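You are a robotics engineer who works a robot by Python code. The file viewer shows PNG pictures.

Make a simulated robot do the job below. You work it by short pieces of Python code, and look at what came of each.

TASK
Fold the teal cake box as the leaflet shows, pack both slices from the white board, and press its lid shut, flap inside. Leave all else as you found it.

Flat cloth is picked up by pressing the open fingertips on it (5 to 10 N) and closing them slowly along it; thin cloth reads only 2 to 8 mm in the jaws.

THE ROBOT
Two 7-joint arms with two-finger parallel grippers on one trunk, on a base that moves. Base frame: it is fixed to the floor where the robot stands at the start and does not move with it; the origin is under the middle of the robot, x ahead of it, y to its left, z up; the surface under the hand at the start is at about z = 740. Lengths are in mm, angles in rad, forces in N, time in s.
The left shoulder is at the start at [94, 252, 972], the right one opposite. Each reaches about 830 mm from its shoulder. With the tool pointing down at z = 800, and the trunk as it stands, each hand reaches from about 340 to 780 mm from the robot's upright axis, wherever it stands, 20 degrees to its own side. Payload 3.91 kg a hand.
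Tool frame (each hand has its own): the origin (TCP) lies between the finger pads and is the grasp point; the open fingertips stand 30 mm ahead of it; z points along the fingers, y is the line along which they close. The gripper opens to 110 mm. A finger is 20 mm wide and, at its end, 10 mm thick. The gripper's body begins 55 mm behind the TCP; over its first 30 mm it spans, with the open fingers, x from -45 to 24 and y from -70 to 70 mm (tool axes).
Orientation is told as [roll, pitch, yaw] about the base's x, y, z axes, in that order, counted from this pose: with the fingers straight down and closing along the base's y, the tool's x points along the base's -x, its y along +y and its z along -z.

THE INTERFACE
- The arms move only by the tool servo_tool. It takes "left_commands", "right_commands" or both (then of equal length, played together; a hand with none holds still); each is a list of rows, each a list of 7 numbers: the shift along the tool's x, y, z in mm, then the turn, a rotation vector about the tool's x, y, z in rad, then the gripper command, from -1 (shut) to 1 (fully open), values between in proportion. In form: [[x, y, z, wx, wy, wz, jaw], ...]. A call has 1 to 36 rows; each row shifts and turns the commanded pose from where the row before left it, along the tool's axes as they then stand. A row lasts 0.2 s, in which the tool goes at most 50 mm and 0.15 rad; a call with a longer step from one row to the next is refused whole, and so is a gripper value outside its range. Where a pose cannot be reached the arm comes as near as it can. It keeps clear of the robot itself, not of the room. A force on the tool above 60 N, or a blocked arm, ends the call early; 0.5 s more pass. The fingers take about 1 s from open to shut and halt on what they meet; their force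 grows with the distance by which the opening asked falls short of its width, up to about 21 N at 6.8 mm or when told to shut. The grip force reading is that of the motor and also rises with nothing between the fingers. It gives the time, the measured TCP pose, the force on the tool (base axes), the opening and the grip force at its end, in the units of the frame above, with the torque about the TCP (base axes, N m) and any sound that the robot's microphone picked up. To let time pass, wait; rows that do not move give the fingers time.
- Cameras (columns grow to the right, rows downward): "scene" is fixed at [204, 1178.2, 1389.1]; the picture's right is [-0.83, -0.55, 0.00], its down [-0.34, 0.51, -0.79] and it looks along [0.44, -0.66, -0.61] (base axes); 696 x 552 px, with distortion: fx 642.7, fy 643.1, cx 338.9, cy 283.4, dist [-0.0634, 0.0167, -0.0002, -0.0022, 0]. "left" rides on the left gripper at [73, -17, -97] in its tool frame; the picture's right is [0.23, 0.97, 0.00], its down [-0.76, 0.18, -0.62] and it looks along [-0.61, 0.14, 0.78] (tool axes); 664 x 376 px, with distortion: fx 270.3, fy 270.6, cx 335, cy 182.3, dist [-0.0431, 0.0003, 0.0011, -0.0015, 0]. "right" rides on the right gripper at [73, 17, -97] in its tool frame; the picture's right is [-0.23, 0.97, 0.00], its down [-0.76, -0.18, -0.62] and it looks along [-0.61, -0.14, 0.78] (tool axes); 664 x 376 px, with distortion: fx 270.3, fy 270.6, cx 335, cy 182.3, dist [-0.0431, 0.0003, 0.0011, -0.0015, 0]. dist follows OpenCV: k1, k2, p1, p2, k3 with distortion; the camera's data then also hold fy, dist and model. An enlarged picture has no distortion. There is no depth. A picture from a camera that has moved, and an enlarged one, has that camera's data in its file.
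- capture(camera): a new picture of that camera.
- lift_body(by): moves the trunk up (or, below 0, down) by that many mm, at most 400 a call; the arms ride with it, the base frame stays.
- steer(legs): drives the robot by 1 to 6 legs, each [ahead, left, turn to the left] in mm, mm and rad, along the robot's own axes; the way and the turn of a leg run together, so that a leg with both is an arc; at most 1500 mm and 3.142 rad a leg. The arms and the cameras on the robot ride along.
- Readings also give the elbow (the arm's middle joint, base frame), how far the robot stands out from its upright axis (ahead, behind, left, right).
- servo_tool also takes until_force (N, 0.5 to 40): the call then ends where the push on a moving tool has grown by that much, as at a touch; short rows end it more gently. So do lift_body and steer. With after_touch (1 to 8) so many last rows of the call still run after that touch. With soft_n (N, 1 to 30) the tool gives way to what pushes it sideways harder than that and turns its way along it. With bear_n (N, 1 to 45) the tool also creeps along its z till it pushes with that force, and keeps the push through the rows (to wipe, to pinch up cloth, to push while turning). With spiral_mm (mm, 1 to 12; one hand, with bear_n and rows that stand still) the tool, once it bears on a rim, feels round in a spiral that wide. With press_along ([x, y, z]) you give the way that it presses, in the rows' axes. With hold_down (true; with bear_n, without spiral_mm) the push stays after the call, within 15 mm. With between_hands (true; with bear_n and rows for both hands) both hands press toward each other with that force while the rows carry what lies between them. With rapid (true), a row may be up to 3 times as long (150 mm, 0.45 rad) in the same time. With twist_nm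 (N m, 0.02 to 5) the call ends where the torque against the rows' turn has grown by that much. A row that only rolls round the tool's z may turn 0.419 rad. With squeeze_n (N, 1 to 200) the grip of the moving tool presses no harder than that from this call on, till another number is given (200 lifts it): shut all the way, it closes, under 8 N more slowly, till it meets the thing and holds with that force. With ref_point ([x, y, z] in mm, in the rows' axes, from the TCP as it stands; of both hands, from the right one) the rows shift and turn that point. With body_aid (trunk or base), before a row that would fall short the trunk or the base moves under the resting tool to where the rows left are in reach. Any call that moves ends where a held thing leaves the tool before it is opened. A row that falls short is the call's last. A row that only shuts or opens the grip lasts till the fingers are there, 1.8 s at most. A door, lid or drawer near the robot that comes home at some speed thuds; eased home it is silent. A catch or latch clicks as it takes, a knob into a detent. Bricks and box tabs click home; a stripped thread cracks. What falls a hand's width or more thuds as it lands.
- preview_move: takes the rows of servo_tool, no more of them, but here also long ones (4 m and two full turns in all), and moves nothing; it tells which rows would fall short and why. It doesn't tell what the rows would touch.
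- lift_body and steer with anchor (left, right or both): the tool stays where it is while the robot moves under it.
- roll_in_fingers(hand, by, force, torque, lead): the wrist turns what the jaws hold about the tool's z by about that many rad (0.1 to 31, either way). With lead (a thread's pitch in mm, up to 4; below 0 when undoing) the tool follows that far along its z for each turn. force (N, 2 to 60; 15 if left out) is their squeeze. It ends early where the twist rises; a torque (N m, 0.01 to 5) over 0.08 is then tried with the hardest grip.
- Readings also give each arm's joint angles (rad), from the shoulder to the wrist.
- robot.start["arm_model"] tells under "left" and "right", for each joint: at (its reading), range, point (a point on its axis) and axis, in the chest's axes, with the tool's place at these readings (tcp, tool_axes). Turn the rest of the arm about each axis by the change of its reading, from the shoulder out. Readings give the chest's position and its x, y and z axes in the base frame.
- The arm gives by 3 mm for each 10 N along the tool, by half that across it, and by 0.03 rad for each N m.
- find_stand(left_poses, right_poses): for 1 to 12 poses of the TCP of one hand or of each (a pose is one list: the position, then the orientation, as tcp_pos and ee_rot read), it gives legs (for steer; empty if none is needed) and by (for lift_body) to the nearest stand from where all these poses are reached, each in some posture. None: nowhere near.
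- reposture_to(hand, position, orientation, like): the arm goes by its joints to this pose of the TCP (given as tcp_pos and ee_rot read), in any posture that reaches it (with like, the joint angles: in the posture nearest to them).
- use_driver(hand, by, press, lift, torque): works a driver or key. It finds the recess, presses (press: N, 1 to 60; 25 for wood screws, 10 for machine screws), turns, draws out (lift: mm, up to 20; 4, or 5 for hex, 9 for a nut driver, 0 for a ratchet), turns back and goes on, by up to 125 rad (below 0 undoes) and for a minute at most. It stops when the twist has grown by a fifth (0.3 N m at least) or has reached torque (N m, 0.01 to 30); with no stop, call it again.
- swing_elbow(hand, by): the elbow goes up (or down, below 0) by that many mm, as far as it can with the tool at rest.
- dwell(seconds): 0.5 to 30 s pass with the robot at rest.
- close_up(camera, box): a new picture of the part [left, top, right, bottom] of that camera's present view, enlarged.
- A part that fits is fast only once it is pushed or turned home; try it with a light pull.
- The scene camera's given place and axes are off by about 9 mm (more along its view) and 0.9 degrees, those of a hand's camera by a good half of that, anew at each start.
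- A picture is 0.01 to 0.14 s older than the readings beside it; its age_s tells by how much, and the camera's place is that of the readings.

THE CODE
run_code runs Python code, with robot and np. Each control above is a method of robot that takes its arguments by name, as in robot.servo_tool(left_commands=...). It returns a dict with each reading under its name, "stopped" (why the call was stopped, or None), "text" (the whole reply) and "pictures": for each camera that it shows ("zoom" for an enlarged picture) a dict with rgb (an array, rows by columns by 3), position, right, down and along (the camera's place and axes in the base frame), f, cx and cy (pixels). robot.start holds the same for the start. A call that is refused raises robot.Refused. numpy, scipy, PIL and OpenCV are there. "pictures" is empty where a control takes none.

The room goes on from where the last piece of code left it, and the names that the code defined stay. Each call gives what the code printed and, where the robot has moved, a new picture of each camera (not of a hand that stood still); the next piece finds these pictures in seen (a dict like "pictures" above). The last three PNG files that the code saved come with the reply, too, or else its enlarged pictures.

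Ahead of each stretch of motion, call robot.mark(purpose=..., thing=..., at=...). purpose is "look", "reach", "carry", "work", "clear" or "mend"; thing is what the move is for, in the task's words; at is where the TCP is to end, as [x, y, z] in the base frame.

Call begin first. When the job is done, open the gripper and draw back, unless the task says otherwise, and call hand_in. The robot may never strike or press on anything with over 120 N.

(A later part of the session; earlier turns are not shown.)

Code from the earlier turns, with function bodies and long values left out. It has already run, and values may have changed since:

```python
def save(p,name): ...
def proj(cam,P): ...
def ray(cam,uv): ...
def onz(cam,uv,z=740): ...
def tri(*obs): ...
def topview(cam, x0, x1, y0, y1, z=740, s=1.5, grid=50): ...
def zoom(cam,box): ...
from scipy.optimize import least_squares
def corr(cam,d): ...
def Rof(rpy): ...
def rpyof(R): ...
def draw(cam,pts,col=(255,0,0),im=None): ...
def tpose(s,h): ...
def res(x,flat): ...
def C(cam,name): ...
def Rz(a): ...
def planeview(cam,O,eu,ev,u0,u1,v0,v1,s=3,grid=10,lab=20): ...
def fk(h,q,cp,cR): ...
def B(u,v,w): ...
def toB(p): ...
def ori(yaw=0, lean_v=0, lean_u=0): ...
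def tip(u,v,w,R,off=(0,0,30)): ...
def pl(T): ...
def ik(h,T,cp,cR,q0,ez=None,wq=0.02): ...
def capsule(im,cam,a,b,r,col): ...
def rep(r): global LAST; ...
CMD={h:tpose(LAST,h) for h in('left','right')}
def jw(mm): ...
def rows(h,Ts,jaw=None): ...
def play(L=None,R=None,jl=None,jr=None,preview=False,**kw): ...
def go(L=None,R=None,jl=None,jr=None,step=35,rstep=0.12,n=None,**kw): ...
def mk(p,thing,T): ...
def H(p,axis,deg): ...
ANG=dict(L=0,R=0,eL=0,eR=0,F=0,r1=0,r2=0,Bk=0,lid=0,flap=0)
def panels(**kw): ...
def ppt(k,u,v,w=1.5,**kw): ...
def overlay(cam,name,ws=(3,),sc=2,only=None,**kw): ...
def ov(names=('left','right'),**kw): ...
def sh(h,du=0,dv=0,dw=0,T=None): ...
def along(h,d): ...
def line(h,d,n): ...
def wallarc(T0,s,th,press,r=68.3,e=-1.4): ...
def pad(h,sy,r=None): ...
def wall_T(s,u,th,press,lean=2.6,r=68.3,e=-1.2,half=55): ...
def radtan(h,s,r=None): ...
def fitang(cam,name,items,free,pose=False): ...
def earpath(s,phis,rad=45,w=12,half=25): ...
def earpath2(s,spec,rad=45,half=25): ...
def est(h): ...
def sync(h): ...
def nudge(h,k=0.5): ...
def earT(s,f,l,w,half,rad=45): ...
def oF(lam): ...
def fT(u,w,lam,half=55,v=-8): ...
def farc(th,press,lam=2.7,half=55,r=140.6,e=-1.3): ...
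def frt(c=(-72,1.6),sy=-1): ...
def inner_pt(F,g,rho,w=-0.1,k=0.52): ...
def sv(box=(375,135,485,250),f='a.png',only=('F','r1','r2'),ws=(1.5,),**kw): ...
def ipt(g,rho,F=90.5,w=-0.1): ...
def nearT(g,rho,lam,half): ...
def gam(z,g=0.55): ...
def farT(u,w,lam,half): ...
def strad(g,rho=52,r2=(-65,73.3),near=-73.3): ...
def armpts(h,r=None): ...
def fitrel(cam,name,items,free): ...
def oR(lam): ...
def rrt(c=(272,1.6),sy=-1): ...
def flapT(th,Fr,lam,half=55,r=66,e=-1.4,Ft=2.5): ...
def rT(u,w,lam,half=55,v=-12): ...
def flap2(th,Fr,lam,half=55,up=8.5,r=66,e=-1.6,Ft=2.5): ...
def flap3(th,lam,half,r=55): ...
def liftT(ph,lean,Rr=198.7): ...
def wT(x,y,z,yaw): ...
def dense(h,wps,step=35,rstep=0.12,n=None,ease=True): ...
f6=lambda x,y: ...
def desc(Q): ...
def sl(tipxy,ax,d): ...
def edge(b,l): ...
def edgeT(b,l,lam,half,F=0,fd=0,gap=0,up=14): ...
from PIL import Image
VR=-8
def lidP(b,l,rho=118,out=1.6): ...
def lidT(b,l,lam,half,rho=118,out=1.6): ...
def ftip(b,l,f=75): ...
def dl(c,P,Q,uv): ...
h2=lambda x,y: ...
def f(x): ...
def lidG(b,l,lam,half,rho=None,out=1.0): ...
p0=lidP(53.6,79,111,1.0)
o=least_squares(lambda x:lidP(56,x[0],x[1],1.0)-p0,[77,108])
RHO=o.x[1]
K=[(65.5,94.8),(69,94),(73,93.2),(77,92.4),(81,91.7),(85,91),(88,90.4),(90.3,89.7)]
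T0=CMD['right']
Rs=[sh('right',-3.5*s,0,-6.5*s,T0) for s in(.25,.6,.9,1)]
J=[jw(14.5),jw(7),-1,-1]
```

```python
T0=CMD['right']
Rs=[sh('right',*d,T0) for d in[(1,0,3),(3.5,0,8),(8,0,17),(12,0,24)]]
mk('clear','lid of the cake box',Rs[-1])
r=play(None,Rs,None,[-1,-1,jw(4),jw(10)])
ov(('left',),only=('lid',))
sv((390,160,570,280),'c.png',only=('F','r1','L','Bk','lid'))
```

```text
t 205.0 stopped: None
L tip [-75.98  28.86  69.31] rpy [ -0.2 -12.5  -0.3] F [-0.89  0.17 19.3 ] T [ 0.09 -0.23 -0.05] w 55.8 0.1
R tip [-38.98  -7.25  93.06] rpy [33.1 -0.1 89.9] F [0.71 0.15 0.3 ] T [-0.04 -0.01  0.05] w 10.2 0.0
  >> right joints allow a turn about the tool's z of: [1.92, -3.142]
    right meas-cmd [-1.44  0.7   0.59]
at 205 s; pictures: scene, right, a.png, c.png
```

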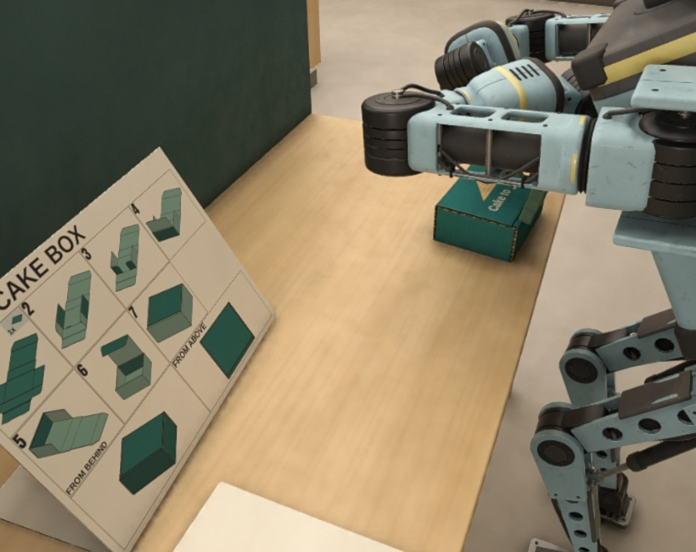

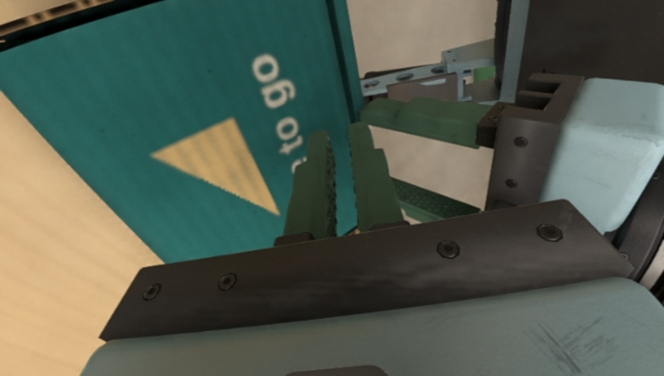

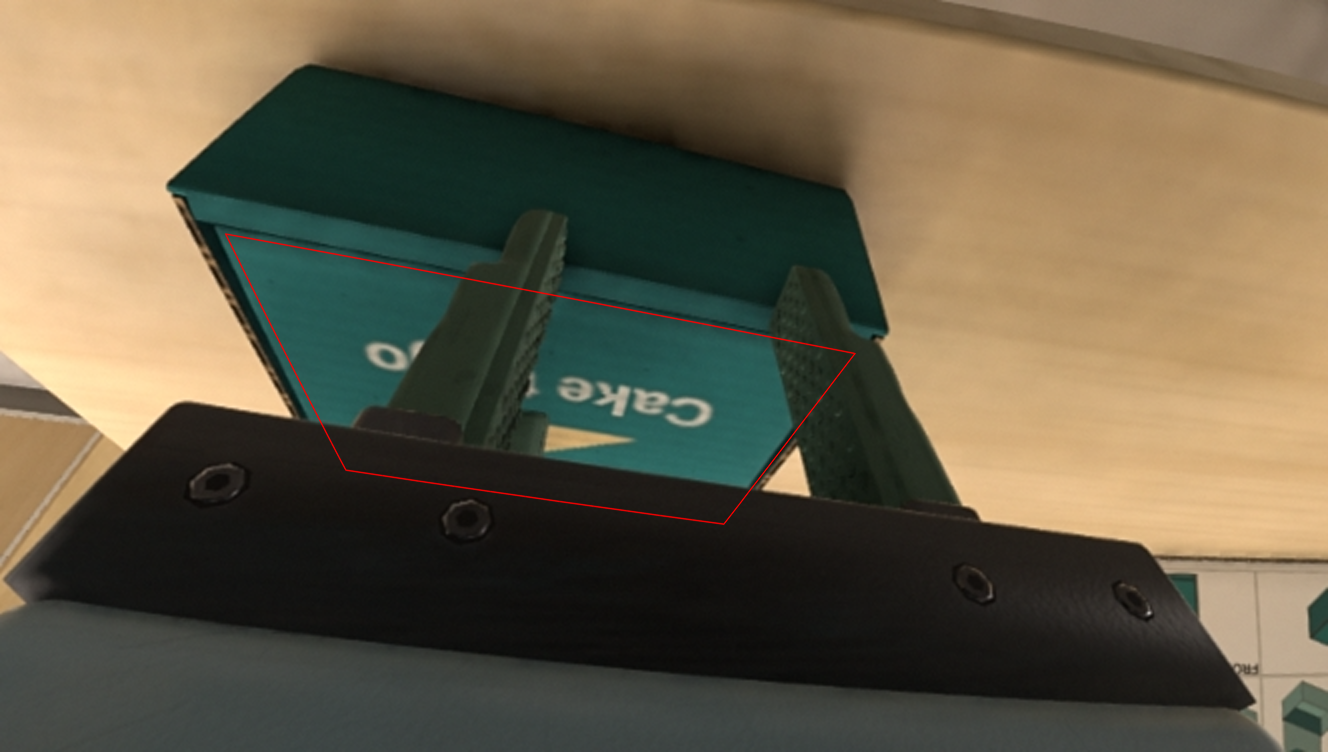

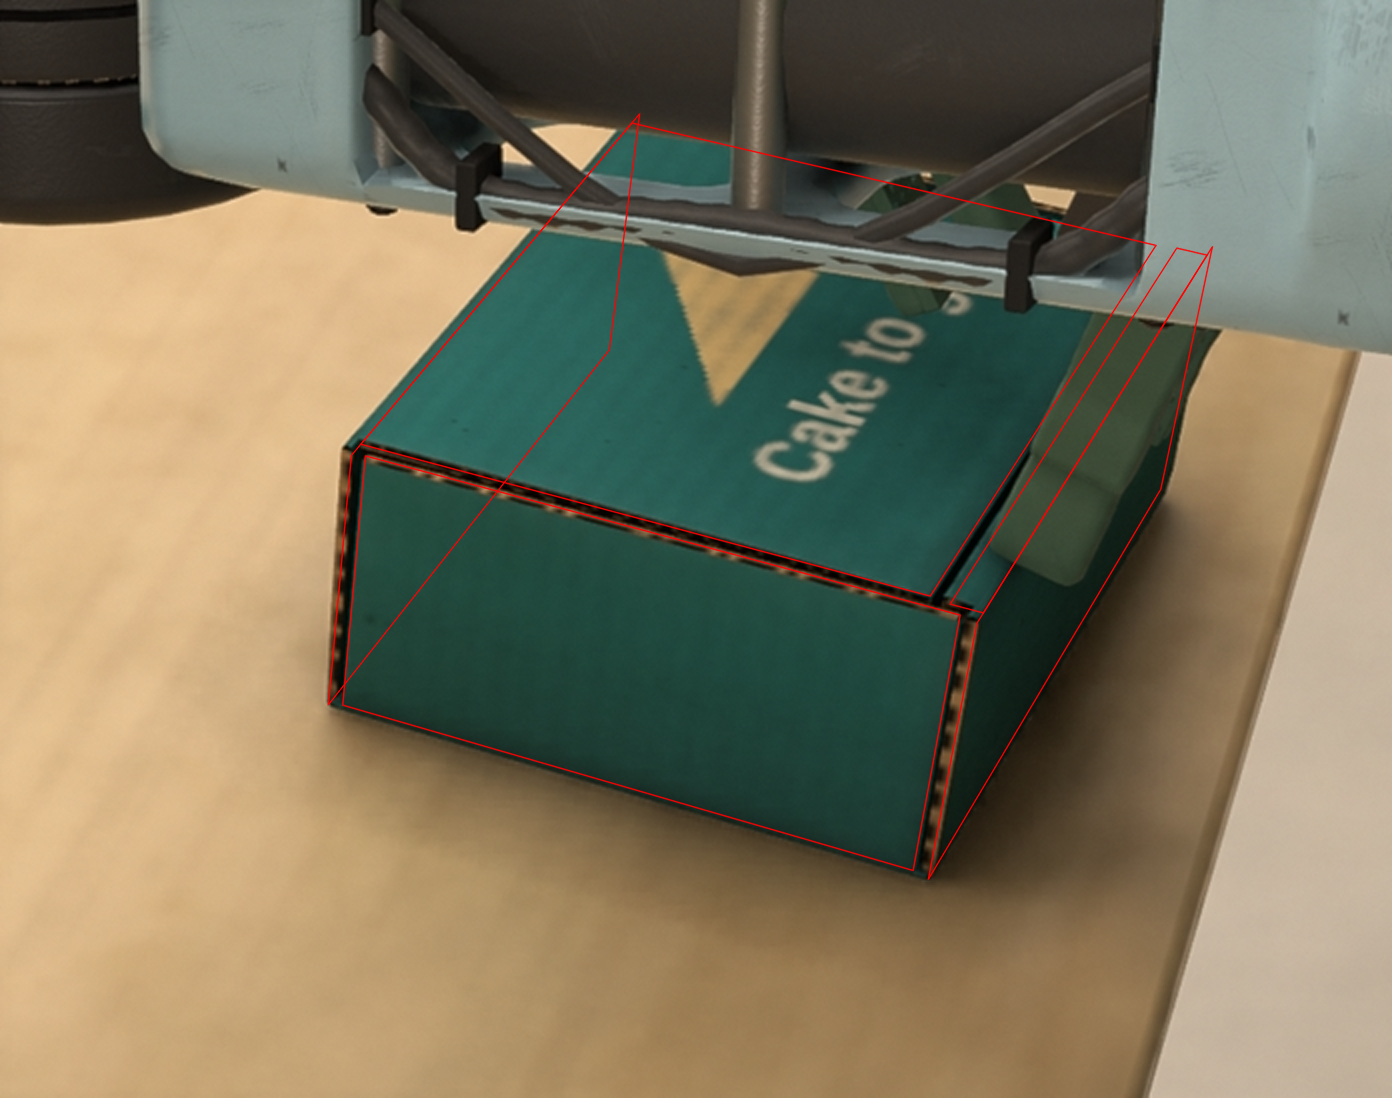

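```python
Lw=[sh('left',0,0,32),tip(-62,70,135,ori(0,0,-8)),tip(-5,170,185,ori(0))]
Rw=[tip(-22,-20,115,oR(30)),tip(5,-75,150,oR(20)),tip(20,-180,180,oR(5))]
n=max(len(dense('left',Lw)),len(dense('right',Rw)))
Ld=dense('left',Lw,n=n);Rd=dense('right',Rw,n=n)
JL=[jw(56)]*2+[jw(x) for x in np.linspace(66,110,n-2)];JR=[jw(x) for x in np.linspace(14,110,n)]
a=dict(left_commands=rows('left',Ld,JL),right_commands=rows('right',Rd,JR))
t=robot.preview_move(**a)['text'];print(t)
if 'every row is in reach' in t:
    mk('clear','teal cake box',Ld[-1])
    r=play(Ld,Rd,JL,JR)
    z=zoom('scene',(390,150,570,285));Image.fromarray(z['rgb']).save('c.png')
```

```text
left hand would fall short: row 2 (row 2: the arm would meet the robot's body; short by 18.0 mm and 0.017 rad; another posture of the arm reaches the last pose; with body_aid the robot looks for a place from which the rows are in reach)
at 205 s; pictures: scene
```

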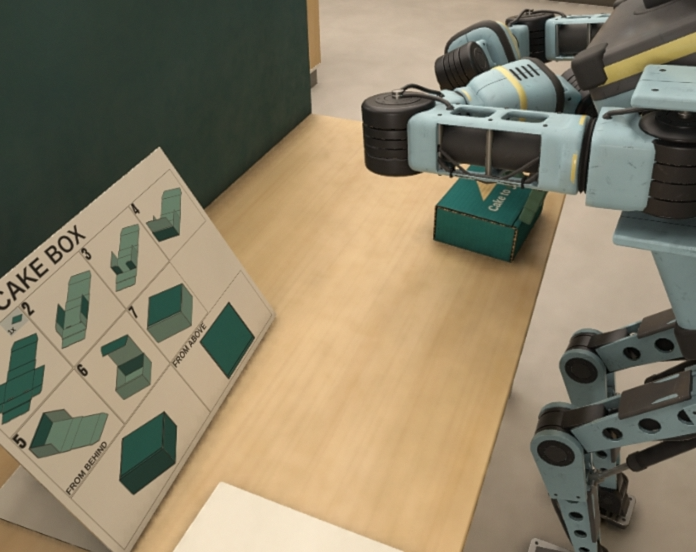

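```python
Lw=[tip(-76,29,82,ori(0,0,-10)),tip(-72,38,103,ori(0,0,-4)),tip(-48,80,135,ori(0,0,0)),tip(0,170,180,ori(0))]
Rw=[tip(-20,-18,110,oR(32)),tip(15,-80,145,oR(24)),tip(25,-180,175,oR(8))]
n=max(len(dense('left',Lw)),len(dense('right',Rw)))
Ld=dense('left',Lw,n=n);Rd=dense('right',Rw,n=n)
JL=[jw(56)]*2+[jw(x) for x in np.linspace(66,110,n-2)];JR=[jw(x) for x in np.linspace(14,110,n)]
a=dict(left_commands=rows('left',Ld,JL),right_commands=rows('right',Rd,JR))
t=robot.preview_move(**a)['text'];print(t)
if 'every row is in reach' in t:
    mk('clear','teal cake box',Ld[-1])
    r=play(Ld,Rd,JL,JR)
    z=zoom('scene',(390,140,570,285));Image.fromarray(z['rgb']).save('c.png')
```

```text
every row is in reach
t 207.5 stopped: None
L tip [  1.11 172.34 181.  ] rpy [0.5 0.5 0. ] F [ 0.1  -0.01  0.5 ] T [0.   0.01 0.02] w 110.1 0.1
R tip [  22.49 -181.    174.6 ] rpy [ 8.1 -0.2 90. ] F [ 0.22  0.28 -0.1 ] T [0.03 0.01 0.02] w 109.6 0.0
  >> left joints allow a turn about the tool's z of: [4.712, -1.396] | right joints allow a turn about the tool's z of: [3.142, -2.793]
    left meas-cmd [1.38 2.1  1.  ]
    right meas-cmd [-2.47 -1.08 -0.41]
at 208 s; pictures: scene, right, left, c.png
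```

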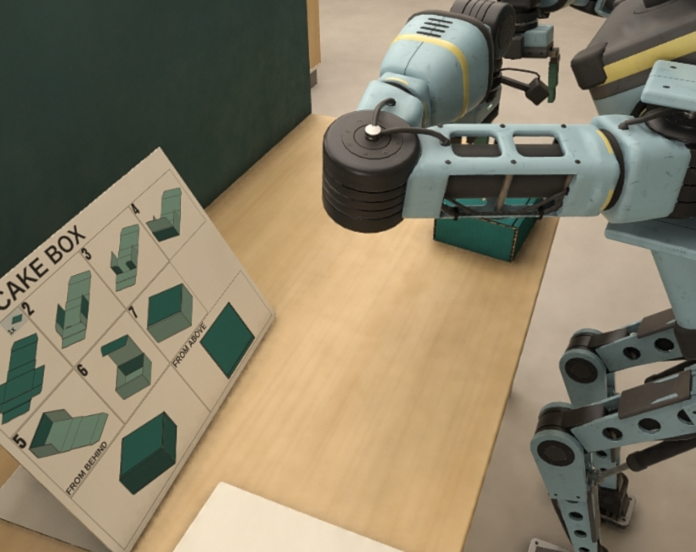

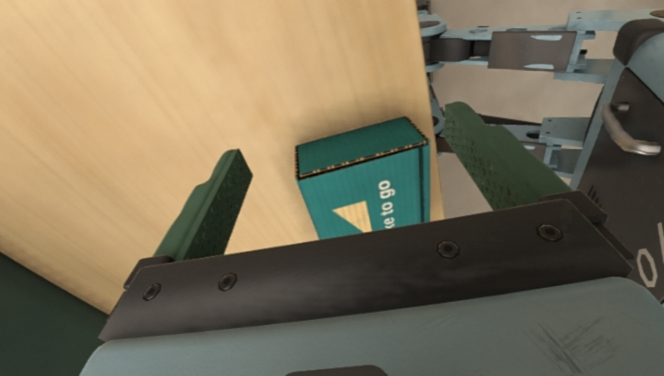

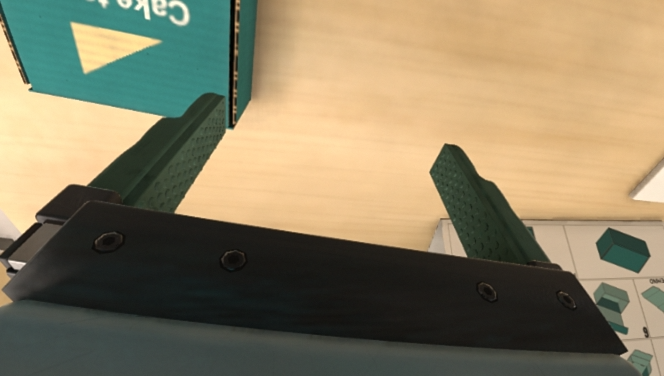

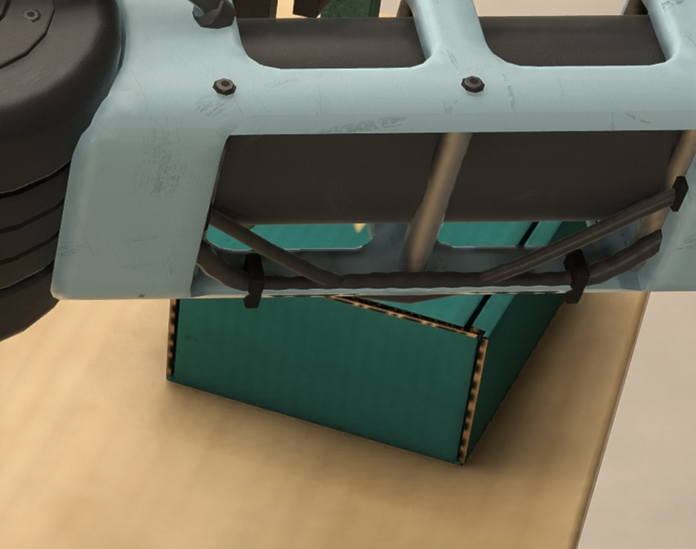

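```python
z0=zoom('right',(255,105,485,235))['rgb']
r=robot.dwell(seconds=4);rep(r)
z1=zoom('right',(255,105,485,235))['rgb']
Image.fromarray(np.vstack([z0,z1])).save('a.png')
s1=robot.capture(camera='scene')['pictures']['scene']['rgb']
Image.fromarray(np.hstack([robot.start['pictures']['scene']['rgb'],s1])).save('b.png')
Image.fromarray(zoom('left',(0,0,280,158))['rgb']).save('c.png')
```

```text
t 211.5 stopped: None
L tip [  1.11 172.24 180.9 ] rpy [0.5 0.5 0. ] F [-0.22 -0.28 -0.2 ] T [-0.02  0.    0.01] w 110.1 0.2
R tip [  22.5 -180.9  174.5] rpy [ 8.1 -0.2 90. ] F [-0.1   0.01  1.1 ] T [-0.04  0.    0.04] w 109.6 0.0
at 212 s; pictures: scene, a.png, b.png, c.png
```

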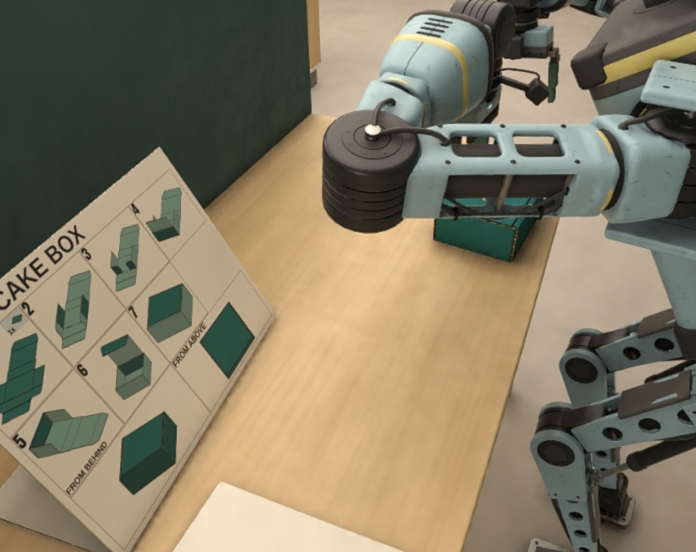

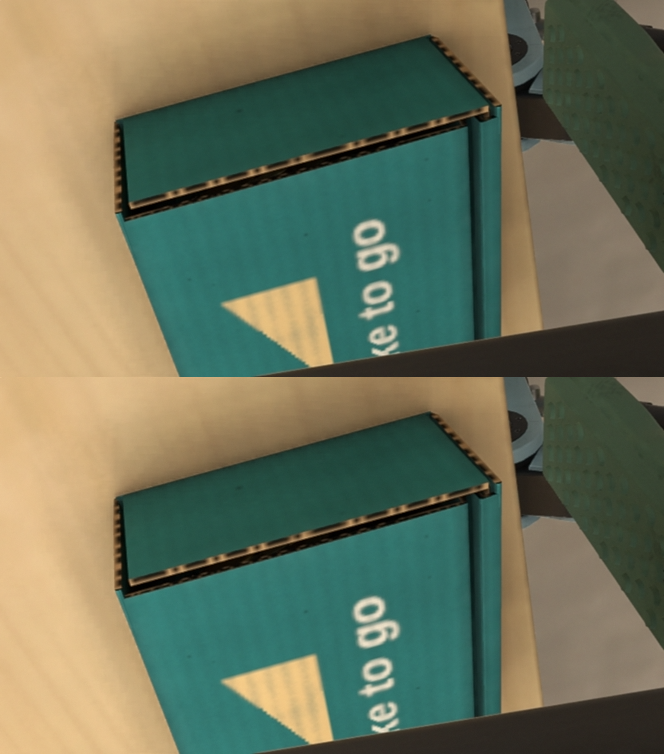

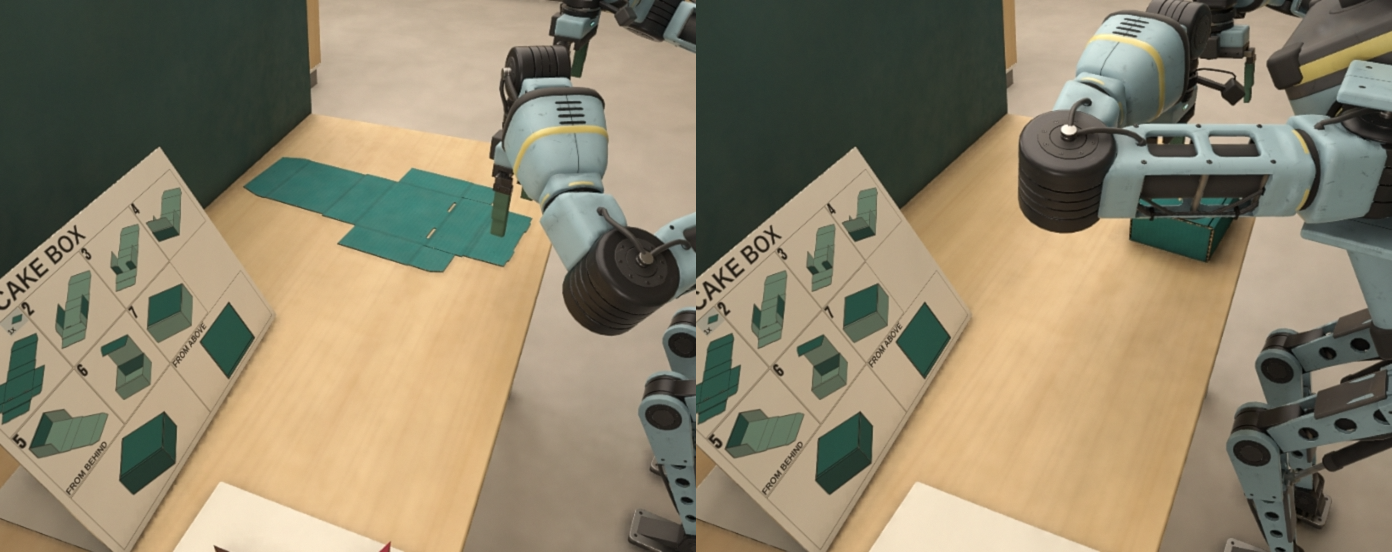

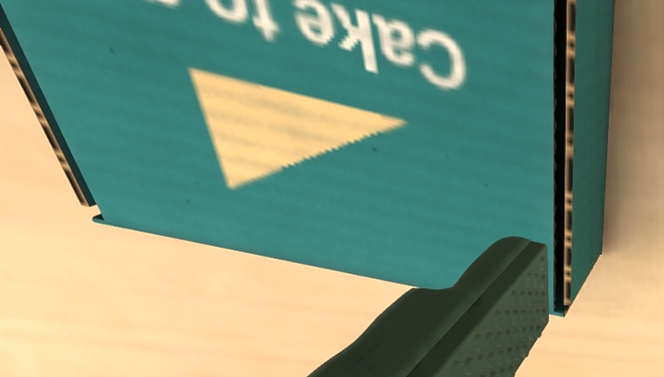

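Request:
hand_in()

```text
Handed in.
```

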